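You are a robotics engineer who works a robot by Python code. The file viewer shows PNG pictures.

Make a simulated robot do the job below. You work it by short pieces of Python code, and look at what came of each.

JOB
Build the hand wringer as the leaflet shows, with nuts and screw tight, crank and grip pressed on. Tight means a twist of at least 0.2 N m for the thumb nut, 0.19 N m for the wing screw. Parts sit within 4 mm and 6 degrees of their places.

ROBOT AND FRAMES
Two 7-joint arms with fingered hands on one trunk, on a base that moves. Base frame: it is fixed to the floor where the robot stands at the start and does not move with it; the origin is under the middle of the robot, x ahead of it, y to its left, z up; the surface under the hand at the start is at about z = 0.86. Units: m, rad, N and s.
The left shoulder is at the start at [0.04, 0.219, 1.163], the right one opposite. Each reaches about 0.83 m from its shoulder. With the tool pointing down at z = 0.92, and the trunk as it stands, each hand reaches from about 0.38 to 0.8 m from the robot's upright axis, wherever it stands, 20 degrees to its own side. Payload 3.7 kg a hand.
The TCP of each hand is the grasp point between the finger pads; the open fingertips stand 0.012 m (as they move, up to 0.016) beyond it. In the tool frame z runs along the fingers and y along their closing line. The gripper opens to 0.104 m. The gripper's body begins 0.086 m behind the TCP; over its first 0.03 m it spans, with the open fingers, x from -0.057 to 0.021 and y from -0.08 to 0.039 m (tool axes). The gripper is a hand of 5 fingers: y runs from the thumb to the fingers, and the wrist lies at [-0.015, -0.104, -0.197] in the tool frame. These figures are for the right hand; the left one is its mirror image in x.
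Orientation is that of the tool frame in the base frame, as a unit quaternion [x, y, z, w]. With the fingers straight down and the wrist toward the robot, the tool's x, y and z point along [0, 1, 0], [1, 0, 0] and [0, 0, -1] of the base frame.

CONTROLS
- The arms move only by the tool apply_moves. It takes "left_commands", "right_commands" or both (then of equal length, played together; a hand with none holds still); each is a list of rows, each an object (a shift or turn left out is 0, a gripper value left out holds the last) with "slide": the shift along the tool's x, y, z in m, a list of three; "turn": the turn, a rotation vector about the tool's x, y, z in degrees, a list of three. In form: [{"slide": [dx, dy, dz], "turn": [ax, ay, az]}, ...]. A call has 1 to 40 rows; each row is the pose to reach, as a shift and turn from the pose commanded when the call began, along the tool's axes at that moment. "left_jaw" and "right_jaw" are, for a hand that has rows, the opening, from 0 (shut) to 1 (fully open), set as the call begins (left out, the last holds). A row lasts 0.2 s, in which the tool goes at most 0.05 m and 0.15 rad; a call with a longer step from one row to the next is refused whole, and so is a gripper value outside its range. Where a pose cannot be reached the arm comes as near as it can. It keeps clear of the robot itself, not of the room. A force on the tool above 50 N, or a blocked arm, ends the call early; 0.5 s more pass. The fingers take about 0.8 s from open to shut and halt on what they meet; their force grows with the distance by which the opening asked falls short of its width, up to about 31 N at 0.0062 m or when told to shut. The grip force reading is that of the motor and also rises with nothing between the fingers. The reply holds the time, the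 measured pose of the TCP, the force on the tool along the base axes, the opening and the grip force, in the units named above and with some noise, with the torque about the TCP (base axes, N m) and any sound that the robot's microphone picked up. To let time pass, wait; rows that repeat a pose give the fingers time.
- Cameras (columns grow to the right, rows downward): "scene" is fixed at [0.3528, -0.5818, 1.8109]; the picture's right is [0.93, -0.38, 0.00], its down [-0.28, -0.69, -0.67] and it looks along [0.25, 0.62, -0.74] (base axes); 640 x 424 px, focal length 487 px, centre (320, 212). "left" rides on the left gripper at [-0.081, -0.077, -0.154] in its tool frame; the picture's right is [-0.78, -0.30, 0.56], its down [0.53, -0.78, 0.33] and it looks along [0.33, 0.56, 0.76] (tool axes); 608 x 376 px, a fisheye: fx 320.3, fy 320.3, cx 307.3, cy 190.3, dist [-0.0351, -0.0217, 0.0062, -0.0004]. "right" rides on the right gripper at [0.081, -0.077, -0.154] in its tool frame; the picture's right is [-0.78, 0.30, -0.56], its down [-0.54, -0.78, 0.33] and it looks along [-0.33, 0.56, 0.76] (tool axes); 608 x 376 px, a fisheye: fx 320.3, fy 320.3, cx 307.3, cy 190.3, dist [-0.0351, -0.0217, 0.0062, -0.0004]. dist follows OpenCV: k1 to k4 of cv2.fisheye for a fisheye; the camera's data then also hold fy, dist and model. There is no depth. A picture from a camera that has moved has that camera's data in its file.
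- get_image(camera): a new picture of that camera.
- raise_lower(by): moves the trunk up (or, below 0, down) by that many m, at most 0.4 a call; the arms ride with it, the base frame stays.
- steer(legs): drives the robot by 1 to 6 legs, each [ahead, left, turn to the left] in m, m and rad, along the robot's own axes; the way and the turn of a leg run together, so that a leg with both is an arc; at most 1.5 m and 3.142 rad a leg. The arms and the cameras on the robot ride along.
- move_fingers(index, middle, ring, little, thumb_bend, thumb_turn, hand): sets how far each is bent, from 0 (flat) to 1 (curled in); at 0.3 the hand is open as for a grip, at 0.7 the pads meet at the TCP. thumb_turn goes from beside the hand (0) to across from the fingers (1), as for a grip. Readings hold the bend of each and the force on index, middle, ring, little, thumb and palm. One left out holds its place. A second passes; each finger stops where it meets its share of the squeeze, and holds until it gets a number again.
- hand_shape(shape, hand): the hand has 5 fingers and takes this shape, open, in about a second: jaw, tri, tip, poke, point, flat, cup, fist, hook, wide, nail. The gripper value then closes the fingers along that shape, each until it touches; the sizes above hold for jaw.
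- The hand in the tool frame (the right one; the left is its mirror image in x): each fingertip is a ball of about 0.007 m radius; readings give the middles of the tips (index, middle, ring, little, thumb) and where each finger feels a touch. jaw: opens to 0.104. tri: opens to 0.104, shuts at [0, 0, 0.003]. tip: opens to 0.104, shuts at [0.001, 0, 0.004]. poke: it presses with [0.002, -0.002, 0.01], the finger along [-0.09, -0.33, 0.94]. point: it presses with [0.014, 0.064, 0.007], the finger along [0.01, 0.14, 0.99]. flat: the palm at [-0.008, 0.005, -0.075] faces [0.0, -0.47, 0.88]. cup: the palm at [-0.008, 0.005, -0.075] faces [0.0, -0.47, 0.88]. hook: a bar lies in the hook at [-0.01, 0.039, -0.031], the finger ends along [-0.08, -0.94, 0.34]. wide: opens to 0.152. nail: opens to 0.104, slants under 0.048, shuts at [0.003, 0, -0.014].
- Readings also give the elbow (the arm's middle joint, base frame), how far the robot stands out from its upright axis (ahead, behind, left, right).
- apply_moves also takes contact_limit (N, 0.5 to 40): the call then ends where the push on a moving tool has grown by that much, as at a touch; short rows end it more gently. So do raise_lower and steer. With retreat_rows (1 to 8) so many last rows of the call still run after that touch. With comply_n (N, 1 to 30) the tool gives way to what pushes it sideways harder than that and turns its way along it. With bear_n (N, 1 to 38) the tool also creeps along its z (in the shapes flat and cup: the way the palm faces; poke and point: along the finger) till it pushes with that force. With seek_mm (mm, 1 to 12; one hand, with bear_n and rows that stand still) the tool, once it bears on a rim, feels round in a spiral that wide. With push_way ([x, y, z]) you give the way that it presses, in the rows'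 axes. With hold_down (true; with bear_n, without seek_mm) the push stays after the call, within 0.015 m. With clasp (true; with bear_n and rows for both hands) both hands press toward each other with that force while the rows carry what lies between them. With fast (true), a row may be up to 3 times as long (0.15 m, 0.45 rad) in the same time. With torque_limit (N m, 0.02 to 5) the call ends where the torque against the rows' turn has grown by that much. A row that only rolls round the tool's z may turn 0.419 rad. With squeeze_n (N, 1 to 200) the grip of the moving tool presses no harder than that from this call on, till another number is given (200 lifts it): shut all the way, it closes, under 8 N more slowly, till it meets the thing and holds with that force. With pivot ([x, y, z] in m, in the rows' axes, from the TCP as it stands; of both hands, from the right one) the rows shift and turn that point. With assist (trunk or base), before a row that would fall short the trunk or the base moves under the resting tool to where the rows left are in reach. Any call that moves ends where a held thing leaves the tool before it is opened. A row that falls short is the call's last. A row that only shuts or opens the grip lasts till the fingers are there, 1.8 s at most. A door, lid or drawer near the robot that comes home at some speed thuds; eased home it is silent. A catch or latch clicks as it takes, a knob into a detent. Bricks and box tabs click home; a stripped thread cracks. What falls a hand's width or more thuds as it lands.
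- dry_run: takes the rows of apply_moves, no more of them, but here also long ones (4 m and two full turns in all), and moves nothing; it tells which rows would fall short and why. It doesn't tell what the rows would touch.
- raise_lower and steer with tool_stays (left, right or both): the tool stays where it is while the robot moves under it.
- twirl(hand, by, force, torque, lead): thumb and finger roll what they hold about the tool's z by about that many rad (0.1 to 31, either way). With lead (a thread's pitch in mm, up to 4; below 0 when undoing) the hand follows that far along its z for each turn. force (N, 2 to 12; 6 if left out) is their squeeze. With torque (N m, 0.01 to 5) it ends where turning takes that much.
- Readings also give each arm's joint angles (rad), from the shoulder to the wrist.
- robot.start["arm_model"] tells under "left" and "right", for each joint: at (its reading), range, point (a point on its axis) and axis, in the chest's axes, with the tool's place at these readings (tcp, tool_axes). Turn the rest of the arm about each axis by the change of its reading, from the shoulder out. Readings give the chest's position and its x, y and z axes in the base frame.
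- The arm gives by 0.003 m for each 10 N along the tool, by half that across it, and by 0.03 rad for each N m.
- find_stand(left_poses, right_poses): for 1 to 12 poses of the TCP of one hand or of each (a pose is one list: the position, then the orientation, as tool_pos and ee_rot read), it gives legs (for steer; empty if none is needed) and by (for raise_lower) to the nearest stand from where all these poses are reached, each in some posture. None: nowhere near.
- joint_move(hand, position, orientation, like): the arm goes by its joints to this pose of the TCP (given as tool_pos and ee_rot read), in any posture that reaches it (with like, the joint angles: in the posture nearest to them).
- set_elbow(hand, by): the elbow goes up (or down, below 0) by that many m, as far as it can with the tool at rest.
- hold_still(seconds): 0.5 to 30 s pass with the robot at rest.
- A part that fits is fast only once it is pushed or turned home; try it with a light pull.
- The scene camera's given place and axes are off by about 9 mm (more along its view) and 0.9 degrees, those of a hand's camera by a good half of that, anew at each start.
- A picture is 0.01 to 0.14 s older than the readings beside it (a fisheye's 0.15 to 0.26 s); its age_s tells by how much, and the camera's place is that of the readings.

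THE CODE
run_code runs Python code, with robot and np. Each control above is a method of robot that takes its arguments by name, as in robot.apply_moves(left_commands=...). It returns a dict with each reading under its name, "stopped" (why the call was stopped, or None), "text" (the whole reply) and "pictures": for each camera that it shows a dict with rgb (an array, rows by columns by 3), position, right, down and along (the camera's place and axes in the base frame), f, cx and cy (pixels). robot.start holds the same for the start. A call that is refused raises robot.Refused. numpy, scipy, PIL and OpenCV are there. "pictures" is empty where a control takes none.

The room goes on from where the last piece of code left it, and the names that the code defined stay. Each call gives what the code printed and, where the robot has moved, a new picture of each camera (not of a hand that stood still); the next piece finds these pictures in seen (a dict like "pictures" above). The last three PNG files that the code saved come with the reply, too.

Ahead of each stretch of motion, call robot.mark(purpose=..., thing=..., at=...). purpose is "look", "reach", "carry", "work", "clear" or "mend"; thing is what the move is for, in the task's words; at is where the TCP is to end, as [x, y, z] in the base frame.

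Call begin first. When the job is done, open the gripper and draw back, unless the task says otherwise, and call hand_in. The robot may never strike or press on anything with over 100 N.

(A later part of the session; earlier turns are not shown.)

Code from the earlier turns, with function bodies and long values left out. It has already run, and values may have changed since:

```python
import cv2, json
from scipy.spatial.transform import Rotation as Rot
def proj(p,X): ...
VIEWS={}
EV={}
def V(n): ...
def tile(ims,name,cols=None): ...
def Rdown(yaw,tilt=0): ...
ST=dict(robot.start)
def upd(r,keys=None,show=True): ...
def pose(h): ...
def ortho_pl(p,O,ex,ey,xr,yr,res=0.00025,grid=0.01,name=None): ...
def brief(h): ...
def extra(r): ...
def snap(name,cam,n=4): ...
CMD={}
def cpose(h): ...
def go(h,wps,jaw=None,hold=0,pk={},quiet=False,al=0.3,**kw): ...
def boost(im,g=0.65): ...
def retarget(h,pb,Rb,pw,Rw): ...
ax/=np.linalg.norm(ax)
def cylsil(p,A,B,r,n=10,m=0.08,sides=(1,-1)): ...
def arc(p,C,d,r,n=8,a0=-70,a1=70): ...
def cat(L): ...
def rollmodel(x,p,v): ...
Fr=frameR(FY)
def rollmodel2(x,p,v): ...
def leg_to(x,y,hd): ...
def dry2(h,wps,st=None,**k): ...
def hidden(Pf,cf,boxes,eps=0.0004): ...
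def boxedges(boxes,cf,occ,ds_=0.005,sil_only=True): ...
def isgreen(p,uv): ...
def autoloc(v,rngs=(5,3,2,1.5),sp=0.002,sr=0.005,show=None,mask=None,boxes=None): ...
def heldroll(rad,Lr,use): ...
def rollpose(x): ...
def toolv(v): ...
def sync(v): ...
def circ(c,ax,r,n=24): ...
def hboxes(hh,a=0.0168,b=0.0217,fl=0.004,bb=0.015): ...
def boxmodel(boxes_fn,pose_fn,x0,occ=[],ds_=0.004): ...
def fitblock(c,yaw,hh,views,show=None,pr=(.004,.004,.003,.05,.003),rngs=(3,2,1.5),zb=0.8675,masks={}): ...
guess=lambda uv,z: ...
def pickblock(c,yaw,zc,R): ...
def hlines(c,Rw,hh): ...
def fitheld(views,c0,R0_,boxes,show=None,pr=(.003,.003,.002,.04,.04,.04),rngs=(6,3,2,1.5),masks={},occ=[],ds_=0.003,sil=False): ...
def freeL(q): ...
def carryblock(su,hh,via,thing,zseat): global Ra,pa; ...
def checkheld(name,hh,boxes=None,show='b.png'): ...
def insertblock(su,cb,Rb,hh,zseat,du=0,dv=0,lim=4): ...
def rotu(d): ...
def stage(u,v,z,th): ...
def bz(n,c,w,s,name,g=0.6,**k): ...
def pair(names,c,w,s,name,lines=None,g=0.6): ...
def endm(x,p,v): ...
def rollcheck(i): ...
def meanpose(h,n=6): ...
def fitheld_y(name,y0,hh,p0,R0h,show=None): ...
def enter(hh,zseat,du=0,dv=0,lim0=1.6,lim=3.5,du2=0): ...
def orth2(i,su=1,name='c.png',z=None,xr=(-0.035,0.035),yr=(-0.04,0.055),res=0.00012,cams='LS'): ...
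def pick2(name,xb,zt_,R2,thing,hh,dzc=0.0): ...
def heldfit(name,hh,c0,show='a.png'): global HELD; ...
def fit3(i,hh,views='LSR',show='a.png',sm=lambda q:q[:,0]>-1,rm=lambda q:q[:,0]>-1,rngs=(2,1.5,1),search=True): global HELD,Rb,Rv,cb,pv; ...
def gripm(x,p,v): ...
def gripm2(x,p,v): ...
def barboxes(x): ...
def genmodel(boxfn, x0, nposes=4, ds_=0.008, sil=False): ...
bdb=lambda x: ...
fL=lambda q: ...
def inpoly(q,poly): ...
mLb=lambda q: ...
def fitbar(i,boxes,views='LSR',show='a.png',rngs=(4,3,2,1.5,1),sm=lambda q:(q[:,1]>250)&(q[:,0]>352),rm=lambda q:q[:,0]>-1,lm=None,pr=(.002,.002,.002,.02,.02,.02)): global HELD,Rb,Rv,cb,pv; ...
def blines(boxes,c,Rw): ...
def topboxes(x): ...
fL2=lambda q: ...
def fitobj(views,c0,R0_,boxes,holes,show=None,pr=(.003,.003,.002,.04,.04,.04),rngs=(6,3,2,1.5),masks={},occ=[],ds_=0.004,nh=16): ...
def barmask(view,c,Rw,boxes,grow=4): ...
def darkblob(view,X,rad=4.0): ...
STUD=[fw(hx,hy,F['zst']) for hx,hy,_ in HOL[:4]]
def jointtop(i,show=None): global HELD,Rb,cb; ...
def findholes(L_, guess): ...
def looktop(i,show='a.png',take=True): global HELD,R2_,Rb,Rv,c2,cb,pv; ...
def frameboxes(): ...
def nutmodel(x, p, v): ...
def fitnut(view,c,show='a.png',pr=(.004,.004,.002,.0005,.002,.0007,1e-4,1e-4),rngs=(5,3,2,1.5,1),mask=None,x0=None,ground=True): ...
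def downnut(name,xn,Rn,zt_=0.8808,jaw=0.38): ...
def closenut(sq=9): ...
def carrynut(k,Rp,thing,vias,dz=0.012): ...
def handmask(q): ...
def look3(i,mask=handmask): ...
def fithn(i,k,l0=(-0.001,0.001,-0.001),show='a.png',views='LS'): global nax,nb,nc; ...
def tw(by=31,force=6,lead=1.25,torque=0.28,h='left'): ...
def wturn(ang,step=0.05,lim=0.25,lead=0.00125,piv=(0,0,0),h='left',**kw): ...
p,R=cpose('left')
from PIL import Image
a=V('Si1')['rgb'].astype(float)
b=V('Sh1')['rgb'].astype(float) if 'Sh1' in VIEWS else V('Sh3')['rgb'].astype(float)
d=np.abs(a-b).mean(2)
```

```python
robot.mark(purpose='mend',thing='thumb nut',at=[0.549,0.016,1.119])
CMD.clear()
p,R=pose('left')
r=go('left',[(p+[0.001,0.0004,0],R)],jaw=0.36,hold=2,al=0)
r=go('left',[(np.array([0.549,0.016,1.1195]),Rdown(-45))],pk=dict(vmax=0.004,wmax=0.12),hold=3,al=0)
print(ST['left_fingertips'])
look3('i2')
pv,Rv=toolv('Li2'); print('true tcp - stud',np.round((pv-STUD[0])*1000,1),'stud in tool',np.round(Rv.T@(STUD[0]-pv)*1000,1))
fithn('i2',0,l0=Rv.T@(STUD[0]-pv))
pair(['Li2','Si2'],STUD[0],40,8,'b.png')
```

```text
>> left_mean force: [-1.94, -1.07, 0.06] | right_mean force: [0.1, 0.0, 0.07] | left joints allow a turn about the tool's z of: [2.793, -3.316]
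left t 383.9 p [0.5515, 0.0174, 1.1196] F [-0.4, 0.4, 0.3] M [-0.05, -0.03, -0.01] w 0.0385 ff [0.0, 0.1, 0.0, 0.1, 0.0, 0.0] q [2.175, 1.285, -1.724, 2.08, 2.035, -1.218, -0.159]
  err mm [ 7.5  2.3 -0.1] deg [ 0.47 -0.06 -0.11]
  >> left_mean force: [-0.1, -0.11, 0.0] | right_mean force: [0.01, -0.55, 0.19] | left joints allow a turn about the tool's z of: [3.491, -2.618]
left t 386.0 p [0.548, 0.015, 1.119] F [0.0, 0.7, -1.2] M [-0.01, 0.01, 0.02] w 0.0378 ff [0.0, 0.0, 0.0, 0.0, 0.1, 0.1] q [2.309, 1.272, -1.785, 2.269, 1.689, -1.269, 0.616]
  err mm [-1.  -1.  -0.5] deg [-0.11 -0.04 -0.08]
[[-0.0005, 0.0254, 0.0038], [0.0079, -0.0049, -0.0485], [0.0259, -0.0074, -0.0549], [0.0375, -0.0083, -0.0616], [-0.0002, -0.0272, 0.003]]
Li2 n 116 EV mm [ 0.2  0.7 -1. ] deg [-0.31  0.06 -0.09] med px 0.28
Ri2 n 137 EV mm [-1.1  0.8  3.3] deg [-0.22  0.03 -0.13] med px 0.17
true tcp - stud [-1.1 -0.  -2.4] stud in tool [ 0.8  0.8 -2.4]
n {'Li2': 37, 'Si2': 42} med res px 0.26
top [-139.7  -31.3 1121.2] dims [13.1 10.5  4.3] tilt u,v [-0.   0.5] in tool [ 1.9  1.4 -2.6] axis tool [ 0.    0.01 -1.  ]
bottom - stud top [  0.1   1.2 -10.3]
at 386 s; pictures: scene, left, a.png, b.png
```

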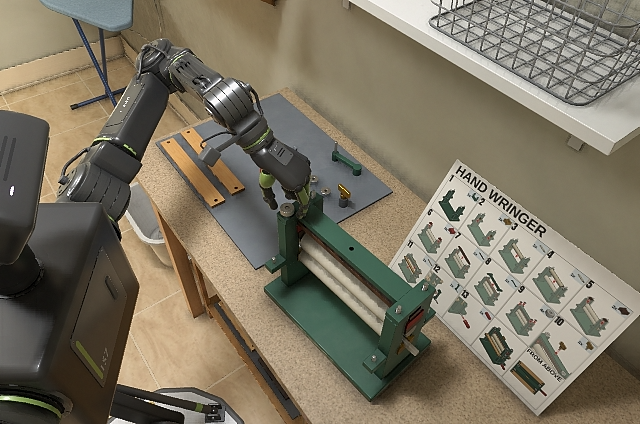

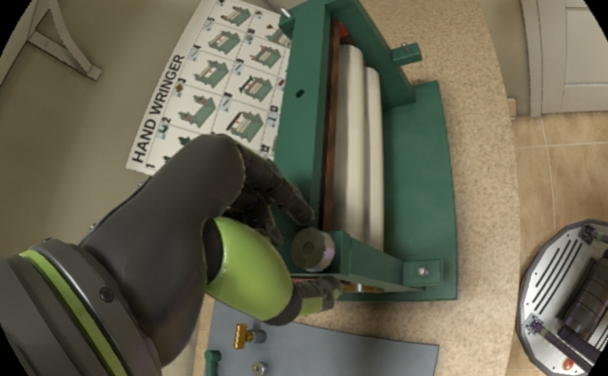

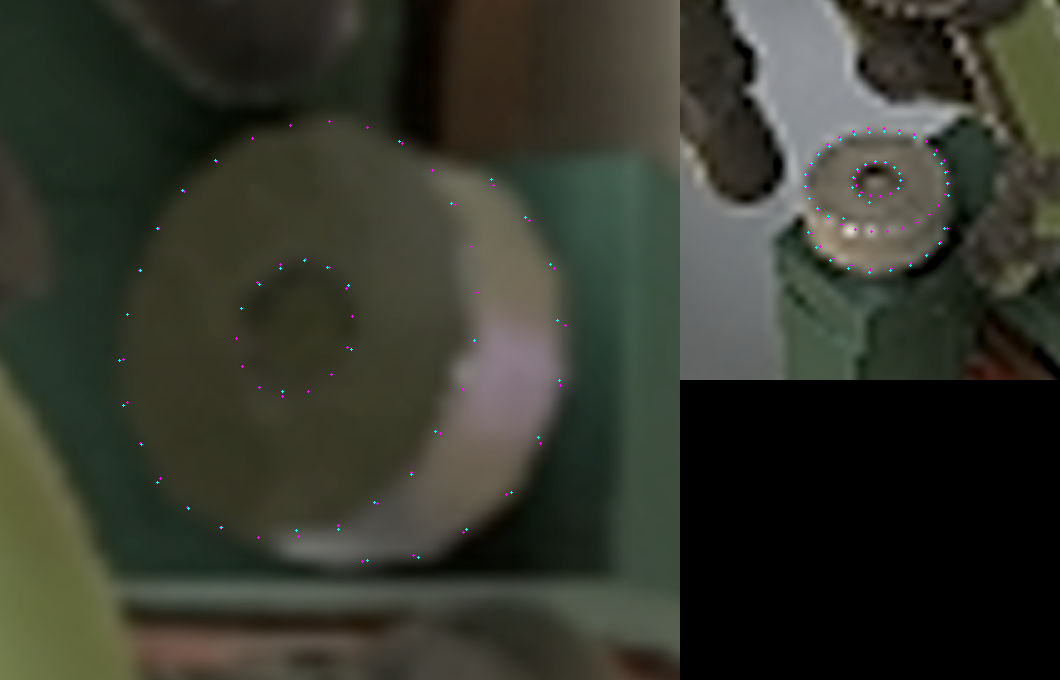

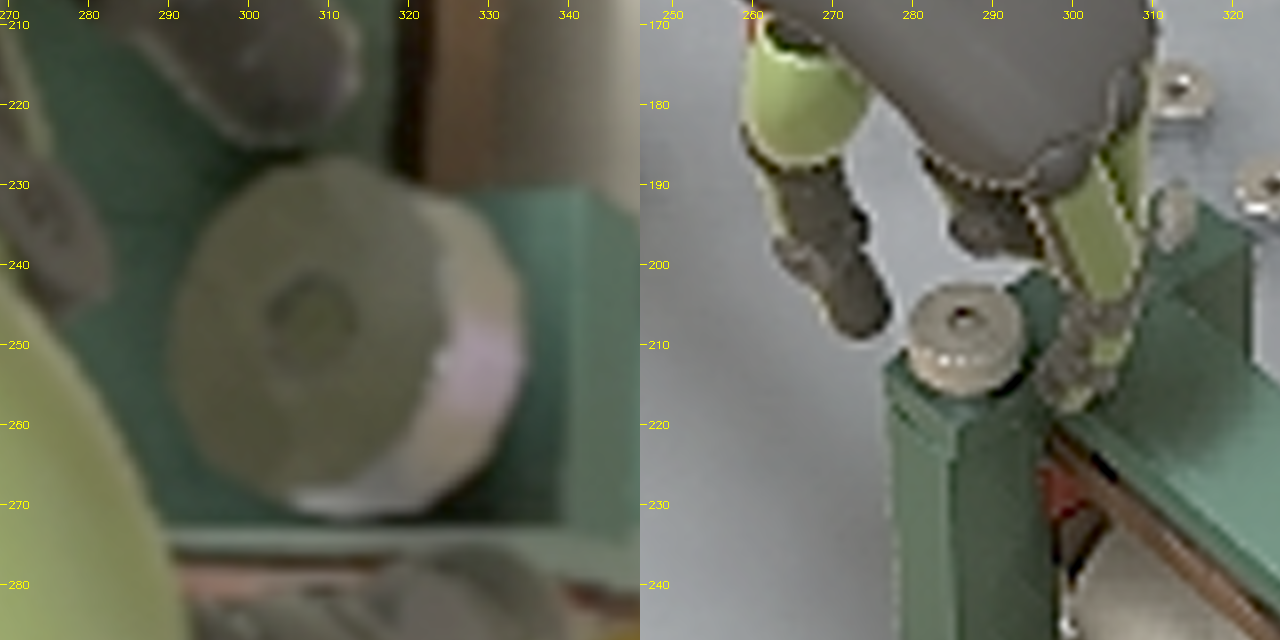

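```python
robot.mark(purpose='work',thing='thumb nut',at=[0.549,0.016,1.119])
p,R=cpose('left')
r=go('left',[(p+R@np.array([0.0015,0.0015,0]),R)],jaw=0.0,hold=5,al=0,squeeze_n=26)
print(ST['left_fingertips'][0],ST['left_fingertips'][4],ST['left_touch'],ST['left_gripper_force'])
print('F tool',np.round(R.T@np.array(ST['left_contact_force']),1))
```

```text
>> left_mean force: [-0.65, 0.85, -0.05] | left_touch: [[-0.0011, 0.0128, 0.0051], -, -, -, [-0.0003, -0.0131, 0.0037]] | right_mean force: [0.03, -0.14, -0.05] | left joints allow a turn about the tool's z of: [3.491, -2.618]
left t 388.4 p [0.5515, 0.0165, 1.1182] F [-0.8, 2.2, 0.6] M [0.01, -0.02, 0.1] w 0.019 ff [23.6, 0.0, 0.0, 0.0, 25.9, 0.0] q [2.306, 1.269, -1.785, 2.264, 1.688, -1.269, 0.616]
  err mm [ 0.4  0.5 -1.3] deg [-0.11 -0.04  0.03]
[-0.0001, 0.0157, 0.0041] [-0.0008, -0.0178, 0.0028] [[-0.0011, 0.0128, 0.0051], None, None, None, [-0.0003, -0.0131, 0.0037]] 26.0
F tool [ 1.  -2.1 -0.6]
at 388 s; pictures: scene, left
```

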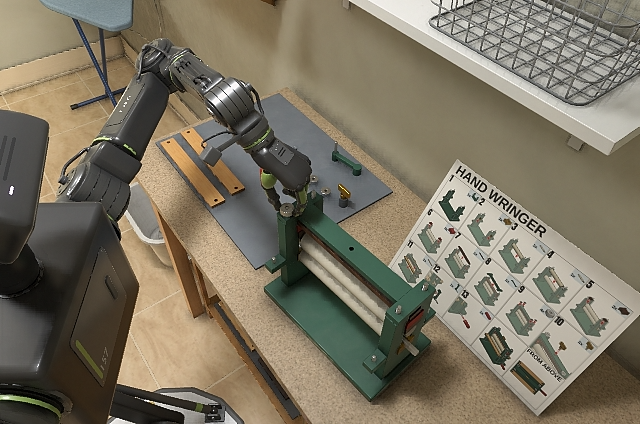

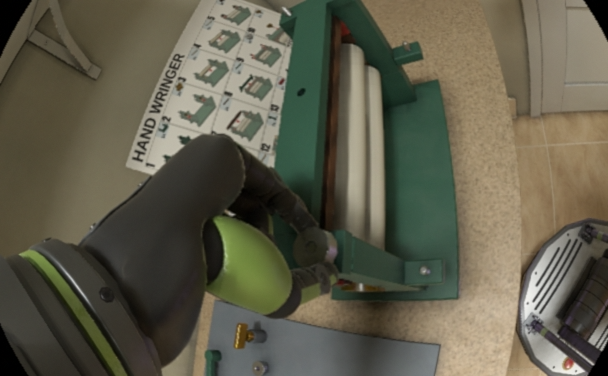

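```python
def rd(h='left',n=12):
    Fs=[];Ms=[]
    for _ in range(n):
        r=robot.get_image(camera='scene')
        if h+'_moment' not in r: print(r.keys()); return
        Fs.append(r[h+'_contact_force']); Ms.append(r[h+'_moment'])
    Fs=np.array(Fs);Ms=np.array(Ms); print('F',np.round(Fs.mean(0),2),'+-',np.round(Fs.std(0),2),'M',np.round(Ms.mean(0),3),'+-',np.round(Ms.std(0),3),'t',r['clock'])
    return Fs.mean(0),Ms.mean(0)
rd()
snap('Li3','left')
r=wturn(0.3,step=0.04,lim=0.18,lead=0.00125)
print(ST['left_fingertips'][0],ST['left_fingertips'][4],ST['left_touch'])
rd()
snap('Li4','left')
pair(['Li3','Li4'],STUD[0],40,8,'b.png')
```

```text
dict_keys(['stopped', 'text', 'taken', 'pictures'])
  >> left_touch: [[0.0001, 0.0126, 0.0038], -, -, -, [-0.0019, -0.0131, 0.003]] | left joints allow a turn about the tool's z of: [3.142, -2.967]
left t 390.5 p [0.5493, 0.0159, 1.1205] F [-1.8, 1.0, 0.5] M [-0.02, 0.02, 0.09] w 0.0185 ff [22.7, 0.1, 0.0, 0.0, 25.2, 0.1] q [2.236, 1.297, -1.747, 2.176, 1.868, -1.21, 0.201]
turned 0.299 Mz tool -0.09
[-0.0001, 0.0157, 0.0041] [-0.0024, -0.0186, 0.0024] [[0.0001, 0.0126, 0.0038], None, None, None, [-0.0019, -0.0131, 0.003]]
dict_keys(['stopped', 'text', 'taken', 'pictures'])
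at 391 s; pictures: scene, left, b.png
```

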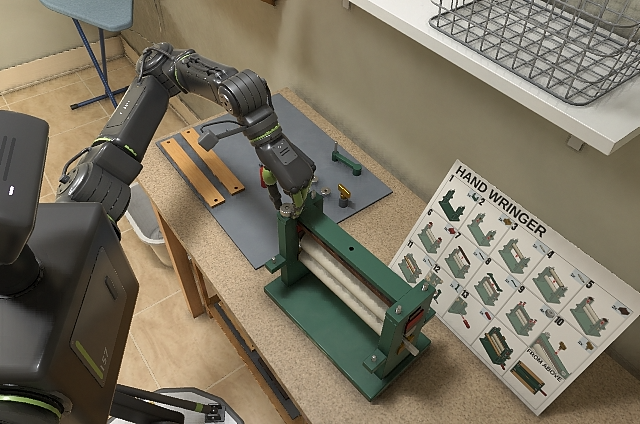

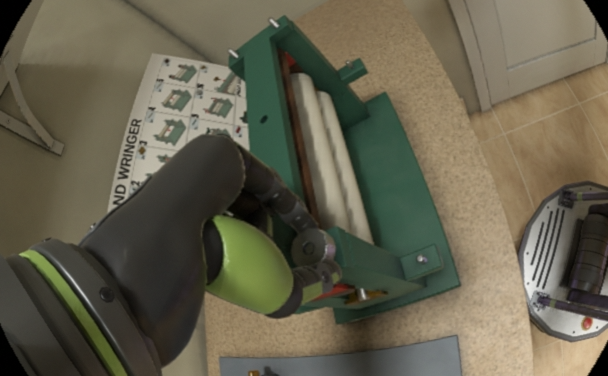

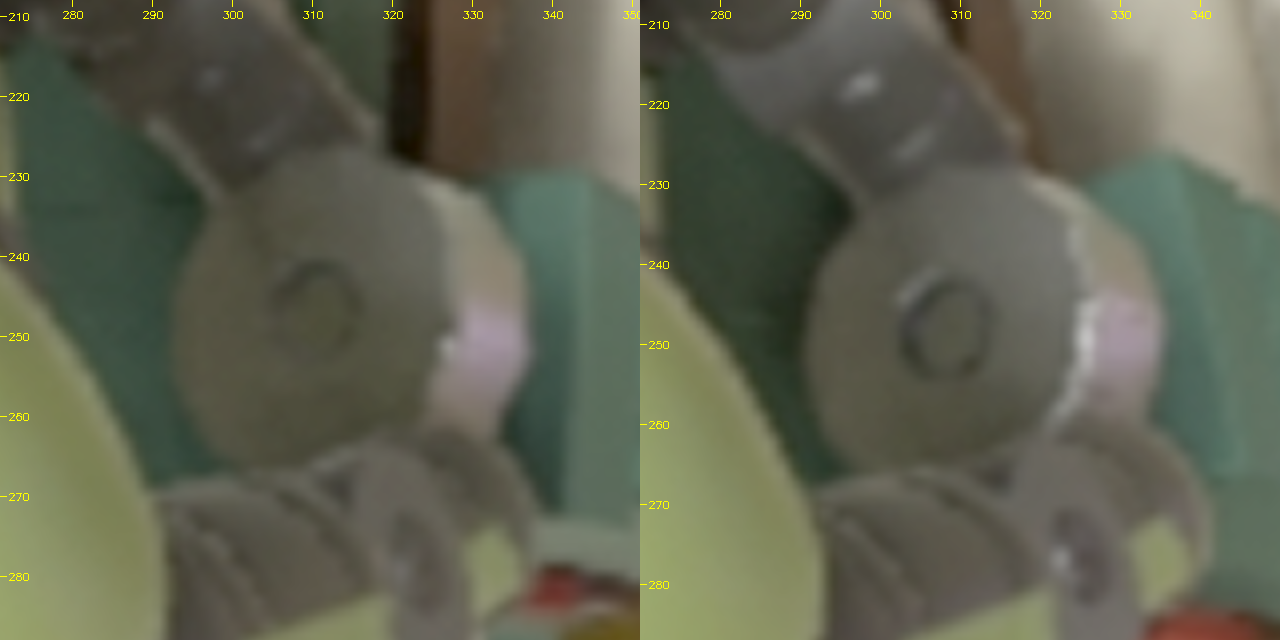

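```python
for n in ['Li3','Li4']:
    EV.pop(n,None); autoloc(n,mask=handmask)
ims=[]
for n in ['Li2','Li3','Li4']:
    vv=dict(V(n)); vv['rgb']=boost(vv['rgb'],0.55)
    ims.append(ortho_pl(vv,STUD[0]+[0,0,0.0002],Fr[:,0],-Fr[:,1],(-0.024,0.024),(-0.024,0.024),0.00009,0.1))
tile(ims,'a.png')
```

```text
Li3 n 111 EV mm [-0.   1.7  0.2] deg [-0.23  0.18 -0.16] med px 0.24
Li4 n 134 EV mm [ 0.5 -0.2 -0.5] deg [-0.15  0.11  0.02] med px 0.2
at 391 s; pictures: a.png
```

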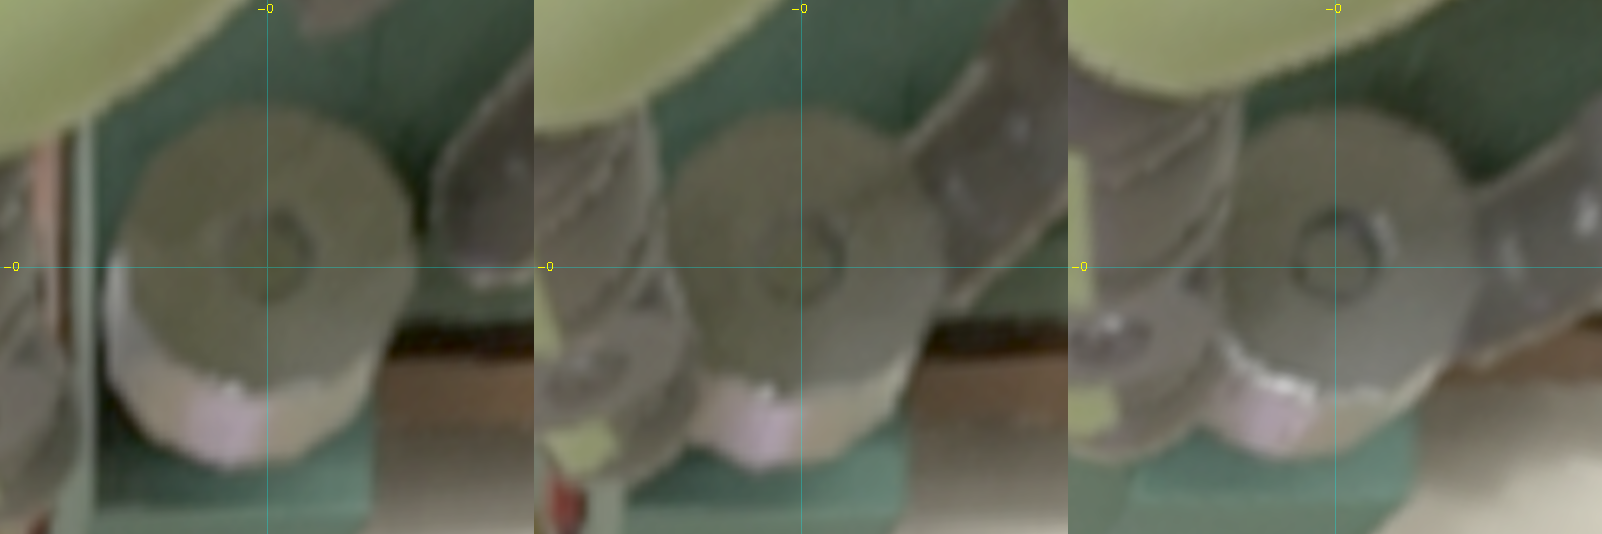

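```python
r=wturn(1.2,step=0.06,lim=0.18,lead=0.00125)
print(ST['left_fingertips'][0],ST['left_fingertips'][4],ST['left_touch'])
snap('Li5','left'); EV.pop('Li5',None); autoloc('Li5',mask=handmask)
ims=[]
for n in ['Li4','Li5']:
    vv=dict(V(n)); vv['rgb']=boost(vv['rgb'],0.55)
    ims.append(ortho_pl(vv,STUD[0]+[0,0,0.0002],Fr[:,0],-Fr[:,1],(-0.024,0.024),(-0.024,0.024),0.00009,0.1))
tile(ims,'a.png')
```

```text
STOPPED: stopped in row 6 (left hand): the torque grew by the amount asked; the commanded pose is now the measured one
  >> left_touch: [[-0.0021, 0.0128, 0.0038], -, -, -, [-0.002, -0.0123, 0.0032]] | left joints allow a turn about the tool's z of: [2.793, -3.316] | stopped in row 6 (left hand): the torque grew by the amount asked; the commanded pose is now the measured one
left t 392.7 p [0.5487, 0.0165, 1.1197] F [-1.3, 1.9, -0.6] M [-0.08, 0.0, 0.25] w 0.0185 ff [25.0, 0.1, 0.0, 0.0, 26.2, 0.0] q [2.208, 1.276, -1.758, 2.072, 2.059, -1.213, -0.194]
turned 0.292 Mz tool -0.25
[-0.0007, 0.016, 0.004] [-0.0027, -0.0181, 0.0038] [[-0.0021, 0.0128, 0.0038], None, None, None, [-0.002, -0.0123, 0.0032]]
Li5 n 136 EV mm [ 0.2  0.5 -2.2] deg [ 0.03  0.1  -0.74] med px 0.18
at 393 s; pictures: scene, left, a.png
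```

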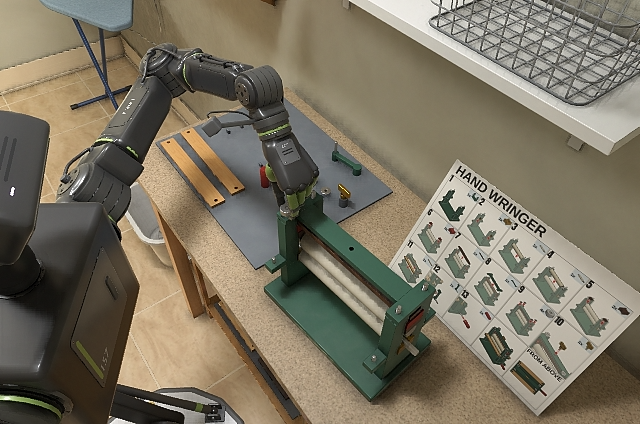

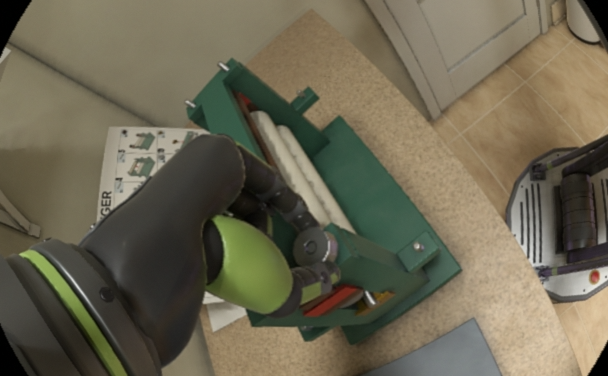

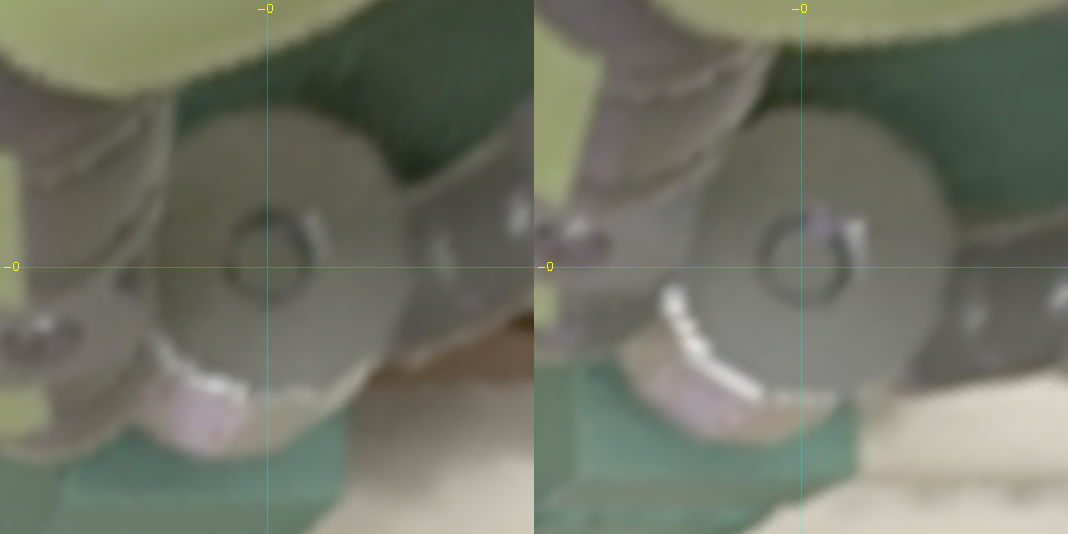

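```python
from scipy.ndimage import map_coordinates,gaussian_filter1d
def radial(n,c,ph=np.radians(np.arange(0,360,3.))):
    vv=V(n); rs=np.arange(0.0105,0.016,0.00005); out=[]
    for a in ph:
        X=c+rs[:,None]*(np.cos(a)*Fr[:,0]+np.sin(a)*Fr[:,1]); uv=proj(vv,X)
        im=vv['rgb'].astype(float); pr=np.stack([map_coordinates(im[...,k],[uv[:,1],uv[:,0]],order=3,prefilter=True) for k in range(3)],1) if False else np.stack([map_coordinates(SP[k],[uv[:,1],uv[:,0]],order=3,prefilter=False) for k in range(3)],1)
        g=np.linalg.norm(gaussian_filter1d(pr,4,axis=0,order=1),axis=1); j=np.argmax(g[8:-8])+8; out.append((a,rs[j],g[j]))
    return np.array(out)
from scipy.ndimage import spline_filter
import matplotlib
matplotlib.use('Agg'); import matplotlib.pyplot as plt
fig,ax=plt.subplots(5,1,figsize=(12,11))
for k,n in enumerate(['Li2','Li3','Li4','Li5']):
    SP=[spline_filter(V(n)['rgb'][...,j].astype(float)) for j in range(3)]
    o=radial(n,STUD[0]+[0,0,0.0002]+0.0008*Fr[:,1]); ax[k].plot(np.degrees(o[:,0]),o[:,1]*1000,'.-'); ax[k].set_title(n); ax[k].set_ylim(12,14.5); ax[k].set_xticks(range(0,361,15)); ax[k].grid()
plt.tight_layout(); plt.savefig('a.png')
```

```text
Traceback (most recent call last):
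  File "code184", line 10, in <module>
    import matplotlib
ModuleNotFoundError: No module named 'matplotlib'
at 393 s; pictures: none, as the robot has not moved
```

```python
ims=[]
for k,n in enumerate(['Li2','Li3','Li4','Li5']):
    SP=[spline_filter(V(n)['rgb'][...,j].astype(float)) for j in range(3)]
    o=radial(n,STUD[0]+[0,0,0.0002]+0.0008*Fr[:,1],ph=np.radians(np.arange(0,360,1.5)))
    im=np.full((220,1440,3),255,np.uint8)
    for a in range(0,360,15):
        cv2.line(im,(a*4,0),(a*4,220),(200,200,200),1); cv2.putText(im,str(a),(a*4,215),0,0.4,(0,0,0),1)
    for a,r_,g in o: cv2.circle(im,(int(np.degrees(a)*4),int(200-(r_*1000-12)*80)),2,(255,0,0),-1)
    cv2.putText(im,n,(5,15),0,0.5,(0,0,255),1); ims.append(im)
Image.fromarray(np.vstack(ims)).save('a.png')
```

```text
at 393 s; pictures: a.png
```

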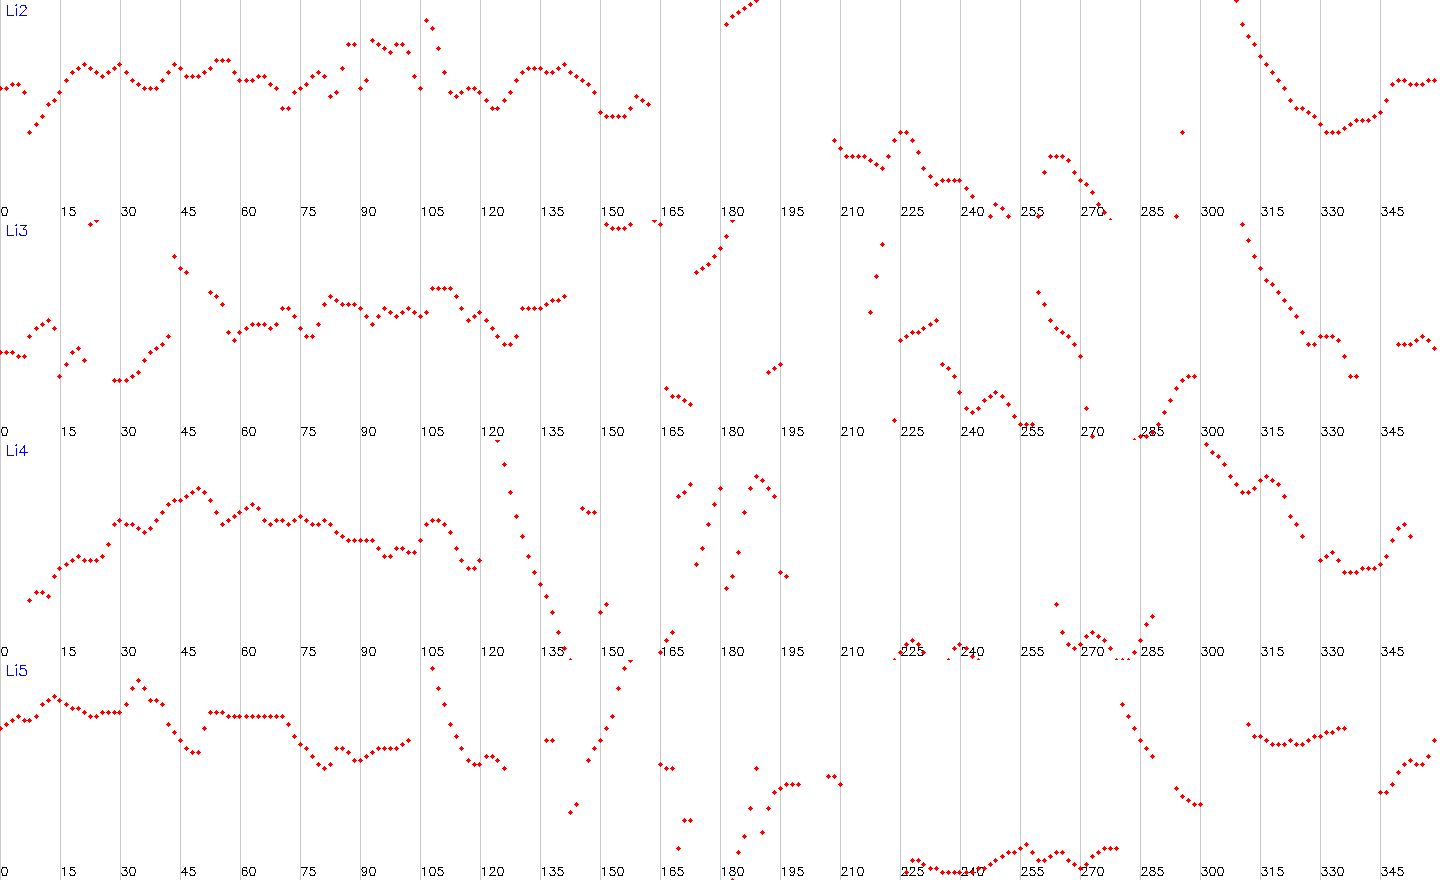

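```python
r=wturn(0.3,step=0.03,lim=0.07,lead=0.00125)
print(ST['left_fingertips'][0],ST['left_fingertips'][4],ST['left_touch'])
```

```text
STOPPED: stopped in row 5 (left hand): the torque grew by the amount asked; the commanded pose is now the measured one
  >> left_touch: [[-0.0008, 0.0126, 0.0043], -, -, -, [-0.0004, -0.0123, 0.0035]] | left joints allow a turn about the tool's z of: [2.618, -3.491] | stopped in row 5 (left hand): the torque grew by the amount asked; the commanded pose is now the measured one
left t 394.8 p [0.5482, 0.0164, 1.1197] F [-1.1, 1.6, 0.1] M [-0.02, 0.0, 0.36] w 0.0184 ff [25.6, 0.1, 0.0, 0.0, 27.2, 0.1] q [2.173, 1.26, -1.737, 2.026, 2.133, -1.239, -0.344]
turned 0.12 Mz tool -0.36
[-0.0007, 0.016, 0.004] [-0.0027, -0.0181, 0.0038] [[-0.0008, 0.0126, 0.0043], None, None, None, [-0.0004, -0.0123, 0.0035]]
at 395 s; pictures: scene, left
```

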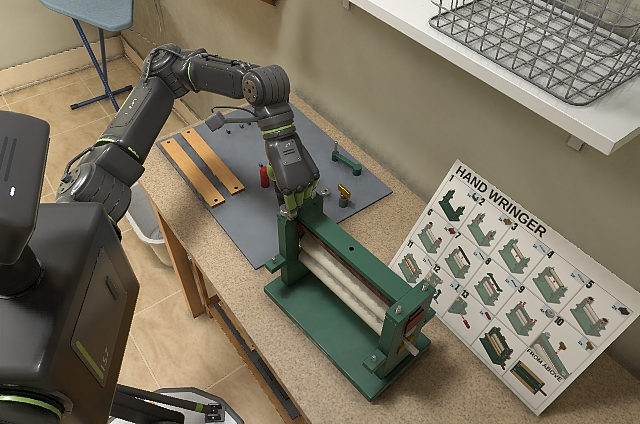

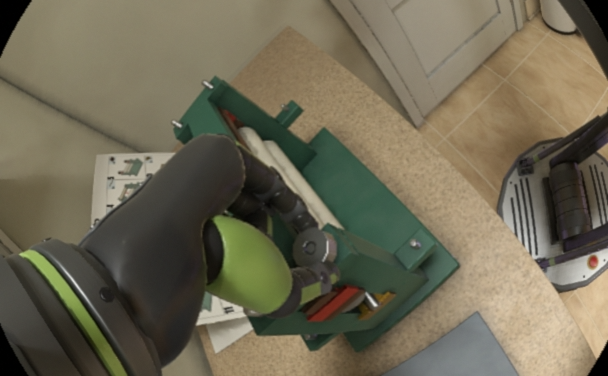

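```python
robot.mark(purpose='clear',thing='thumb nut',at=[0.548,0.016,1.15])
CMD.clear(); p,R=pose('left')
r=go('left',[(p+[0,0,0.002],R)],jaw=0.38,hold=1,al=0,squeeze_n=9,quiet=True)
xa=np.array([0.669,0.2846,0.926])
wps=[(p+[0,0.004,0.04],R),(np.array([0.62,0.2,1.10]),Rdown(-45)),(xa+[0,0,0.04],Rdown(-30)),(xa,Rdown(-30))]
print(dry2('left',wps,blend=0.03,vmax=0.04))
robot.mark(purpose='reach',thing='thumb nut',at=[0.669,0.2846,0.881])
r=go('left',wps,pk=dict(blend=0.03,vmax=0.04),hold=2)
snap('Lj1','left'); EV.pop('Lj1',None)
x=fitnut('Lj1',[0.669,0.2846,0.881]); xA=x
pv,Rv=toolv('Lj1'); print('in tool',np.round(Rv.T@(x[:3]-pv)*1000,1))
```

```text
>> left joints allow a turn about the tool's z of: [2.618, -3.491]
every row is in reach
  >> left_mean force: [0.07, 0.05, -0.02] | right_mean force: [0.06, -0.11, -0.11] | left joints allow a turn about the tool's z of: [2.618, -3.142]
left t 400.7 p [0.6729, 0.2818, 0.9274] F [0.6, 0.7, -0.8] M [-0.02, 0.02, 0.03] w 0.0413 ff [0.0, 0.0, 0.0, 0.0, 0.1, 0.1] q [2.065, 1.765, -2.114, 1.745, 1.602, -0.894, -0.215]
  err mm [ 3.9 -2.8  1.4] deg [-0.06  0.1  -0.41]
n {'Lj1': 38} med res px 0.23
[671.1 282.9 877.8  13.8   9.6   3.3] [-0.  0.]
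in tool [ 0.3 -1.8 49.5]
at 401 s; pictures: scene, left, a.png
```

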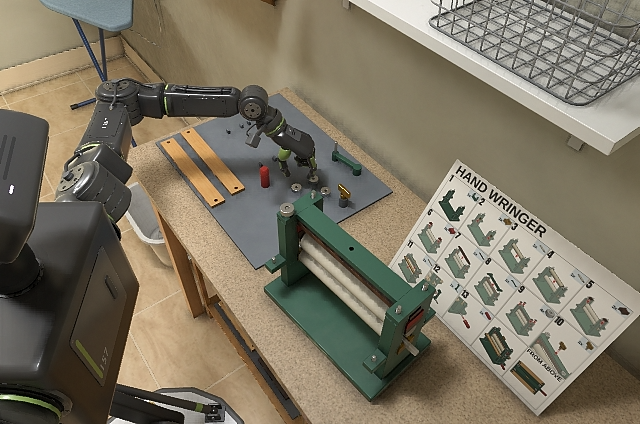

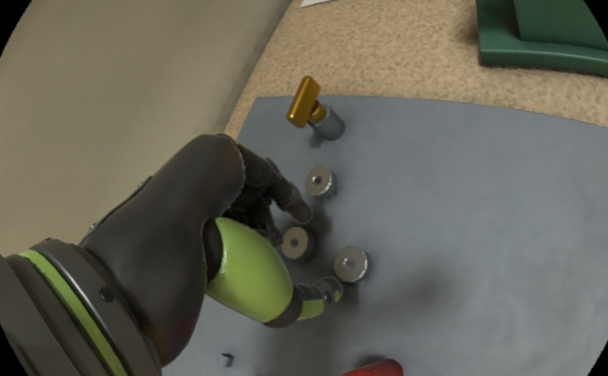

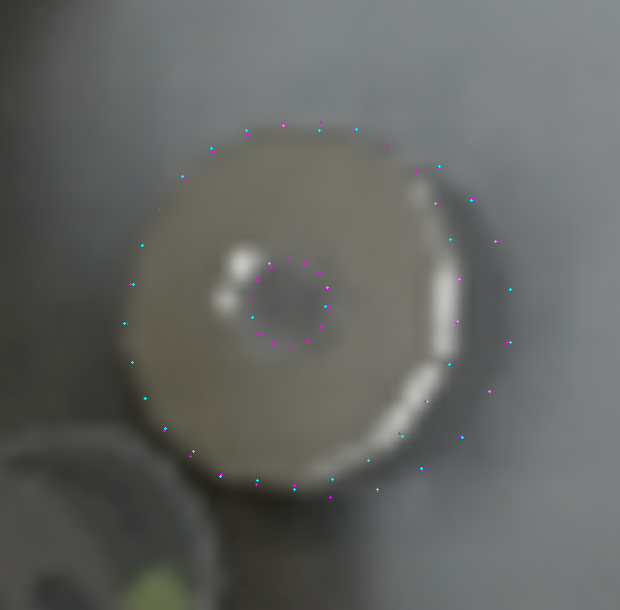

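```python
def fitnut2(view,c,show='a.png'):
    x=fitnut(view,c,show=show,pr=(.004,.004,.0005,.0005,.002,.0007,1e-4,1e-4),x0=[c[0],c[1],0.882,0.0133,0.0105,0.004,0,0],ground=False)
    pv,Rv=toolv(view); print('in tool',np.round(Rv.T@(x[:3]-pv)*1000,1)); return x
xA=fitnut2('Lj1',[0.669,0.283])
snap('Sj1','scene',6); EV['Sj1']=EV['Sf1'].copy()
xs=fitnut('Sj1',None,show='b.png',pr=(.004,.004,.0005,.0005,.002,.0007,1e-4,1e-4),x0=[0.669,0.283,0.882,0.0133,0.0105,0.004,0,0],ground=False,rngs=(3,2,1.5,1))
xB=fitnut2('Lj1',[0.7226,0.2976],'c.png'); xC=fitnut2('Lj1',[0.7358,0.2443],'c.png')
```

```text
n {'Lj1': 43} med res px 0.23
[668.8 282.3 882.   13.5   0.    2.8] [-0.  0.]
in tool [-1.4 -3.5 45.2]
n {'Sj1': 50} med res px 0.15
[666.3 282.7 882.   13.3   1.    3.4] [-0. -0.]
n {'Lj1': 47} med res px 0.16
[722.9 295.5 882.   13.4   9.4   3.7] [-0.  0.]
in tool [37.4 36.5 45. ]
n {'Lj1': 45} med res px 0.18
[735.7 241.8 882.   13.5  12.7   3.5] [-0.  0.]
in tool [-2.4 74.8 45.1]
at 401 s; pictures: a.png, b.png, c.png
```

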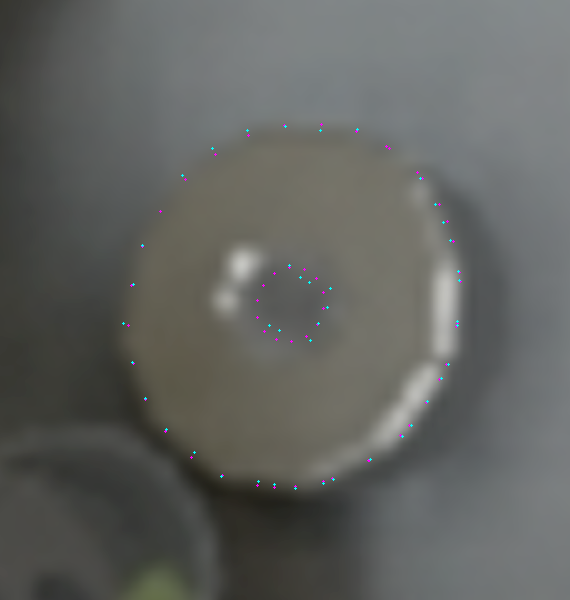

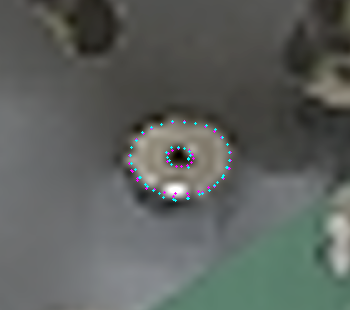

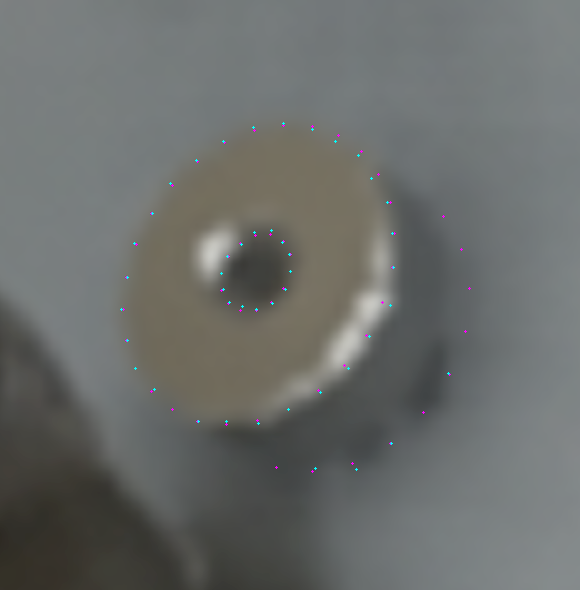

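```python
def picknut(view,xn,Rn,tag):
    pv,Rv=toolv(view); pm=0.5*(pv+pose('left')[0]); g_=np.array([xn[0],xn[1],0.8822])+0.0006*Rn[:,0]+0.001*Rn[:,1]
    w=retarget('left',pm,Rv,g_,Rn)
    go('left',[(w[0]+[0,0,0.018],w[1]),w],pk=dict(vmax=0.009,blend=0),jaw=0.38,al=0,hold=2)
    snap(tag,'left'); EV.pop(tag,None); pv,Rv=toolv(tag)
    x=fitnut2(tag,xn); return Rv.T@(x[:3]-pv)
l=picknut('Lj1',xA,Rdown(-30),'Lj2'); print(ST['left_fingertips'])
```

```text
>> left_mean force: [-0.32, -0.29, 0.34] | right_mean force: [0.19, -0.1, 0.04] | left joints allow a turn about the tool's z of: [2.618, -3.142]
left t 402.8 p [0.671, 0.2844, 0.8804] F [0.1, 0.9, -0.5] M [-0.02, 0.0, -0.01] w 0.0413 ff [0.0, 0.0, 0.0, 0.0, 0.0, 0.0] q [1.99, 1.742, -2.21, 1.721, 1.609, -0.724, -0.229]
  err mm [ 0.9  2.1 -1.9] deg [-0.09  0.18  0.03]
n {'Lj2': 35} med res px 0.21
[668.5 283.6 882.   13.5  12.2   2.6] [-0. -0.]
in tool [-0.6 -1.2 -1. ]
[[0.0001, 0.0265, 0.0043], [0.0093, -0.0038, -0.0471], [0.025, -0.0072, -0.0561], [0.0368, -0.0081, -0.0612], [-0.0007, -0.0287, 0.0036]]
at 403 s; pictures: scene, left, a.png
```

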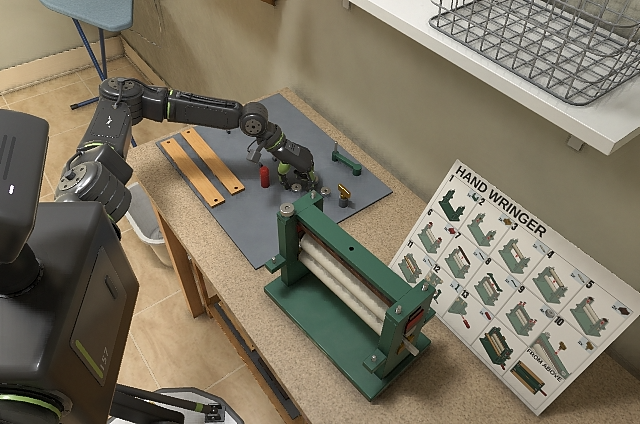

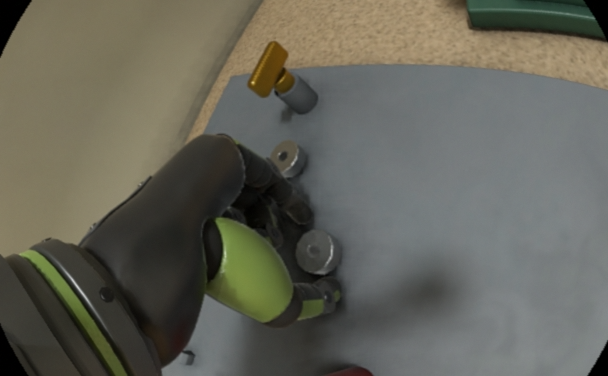

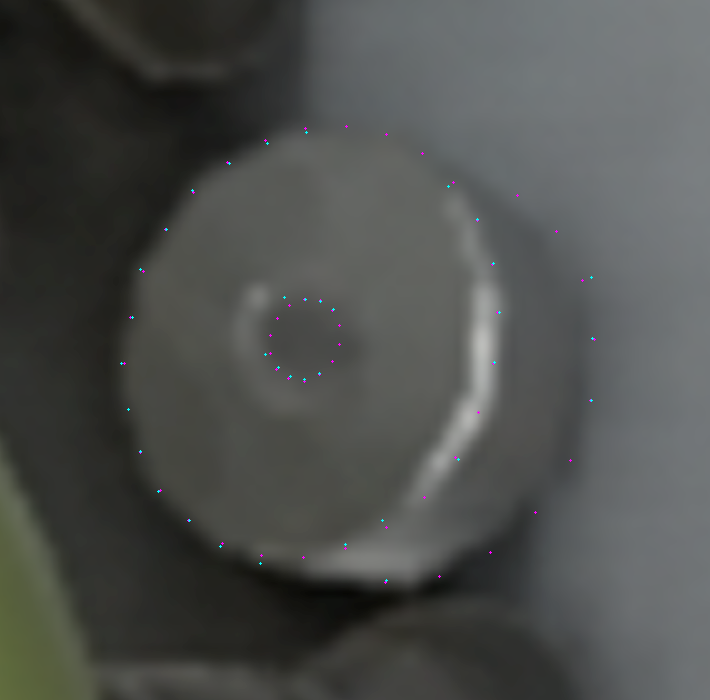

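```python
ok=closenut(9); print(ok)
if ok:
    ok2=carrynut(1,Rdown(-30),'thumb nut',[[(0.665,0.19,1.08),(0.64,0.10,1.168)],[(0.65,0.16,1.07),(0.63,0.10,1.168)]])
    if ok2:
        look3('j3'); fithn('j3',1,l0=(-0.001,-0.001,-0.0005)); print(ST['left_fingertips'][0],ST['left_fingertips'][4],ST['left_touch'])
        pair(['Lj3','Sj3'],STUD[1]+[0,0,0.012],45,7,'b.png')
```

```text
>> left_mean force: [-0.12, 0.15, -0.09] | left_touch: [[-0.0006, 0.0106, 0.0037], -, -, -, [0.0001, -0.0151, 0.0029]] | right_mean force: [-0.07, 0.02, -0.1] | left joints allow a turn about the tool's z of: [2.618, -3.142]
left t 404.5 p [0.6691, 0.2834, 0.8817] F [0.2, 0.9, 0.9] M [-0.01, -0.03, 0.0] w 0.0211 ff [9.0, 0.0, 0.0, 0.2, 9.1, 0.1] q [1.991, 1.745, -2.206, 1.723, 1.607, -0.73, -0.23]
  err mm [-1.   1.1 -1.6] deg [-0.09  0.18  0.03]
[[0.0001, 0.0151, 0.0044], [0.0088, -0.0028, -0.053], [0.0249, -0.007, -0.0612], [0.0362, -0.0069, -0.0649], [0.0004, -0.0202, 0.0027]]
True
every row is in reach
  >> left_mean force: [-0.22, -0.21, -0.52] | left_touch: [[0.0008, 0.011, 0.0044], -, -, -, [-0.0016, -0.0153, 0.0029]] | right_mean force: [0.03, -0.05, -0.47] | left joints allow a turn about the tool's z of: [2.793, -2.618]
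left t 408.4 p [0.6085, 0.0402, 1.141] F [-0.1, 0.5, -0.8] M [-0.01, 0.0, 0.01] w 0.0194 ff [8.8, 0.0, 0.0, 0.1, 8.7, 0.0] q [2.208, 1.223, -1.669, 2.087, 1.585, -1.408, 0.724]
  err mm [-2.1  2.  -4.5] deg [0.  0.  0.1]
Lj3 n 121 EV mm [-0.3  1.2 -3.3] deg [-0.37 -0.1  -0.17] med px 0.23
Rj3 n 134 EV mm [-2.3  2.4  1.4] deg [-0.18  0.08 -0.01] med px 0.17
n {'Lj3': 28, 'Sj3': 33} med res px 0.23
top [-141.9   28.8 1142. ] dims [13.  10.7  2.6] tilt u,v [0.2 1.6] in tool [-2.4 -1.  -2.8] axis tool [ 0.01  0.03 -1.  ]
bottom - stud top [-2.1 -4.1 10.3]
[0.0001, 0.0151, 0.0044] [0.0007, -0.02, 0.0029] [[0.0008, 0.011, 0.0044], None, None, None, [-0.0016, -0.0153, 0.0029]]
at 408 s; pictures: scene, left, a.png, b.png
```

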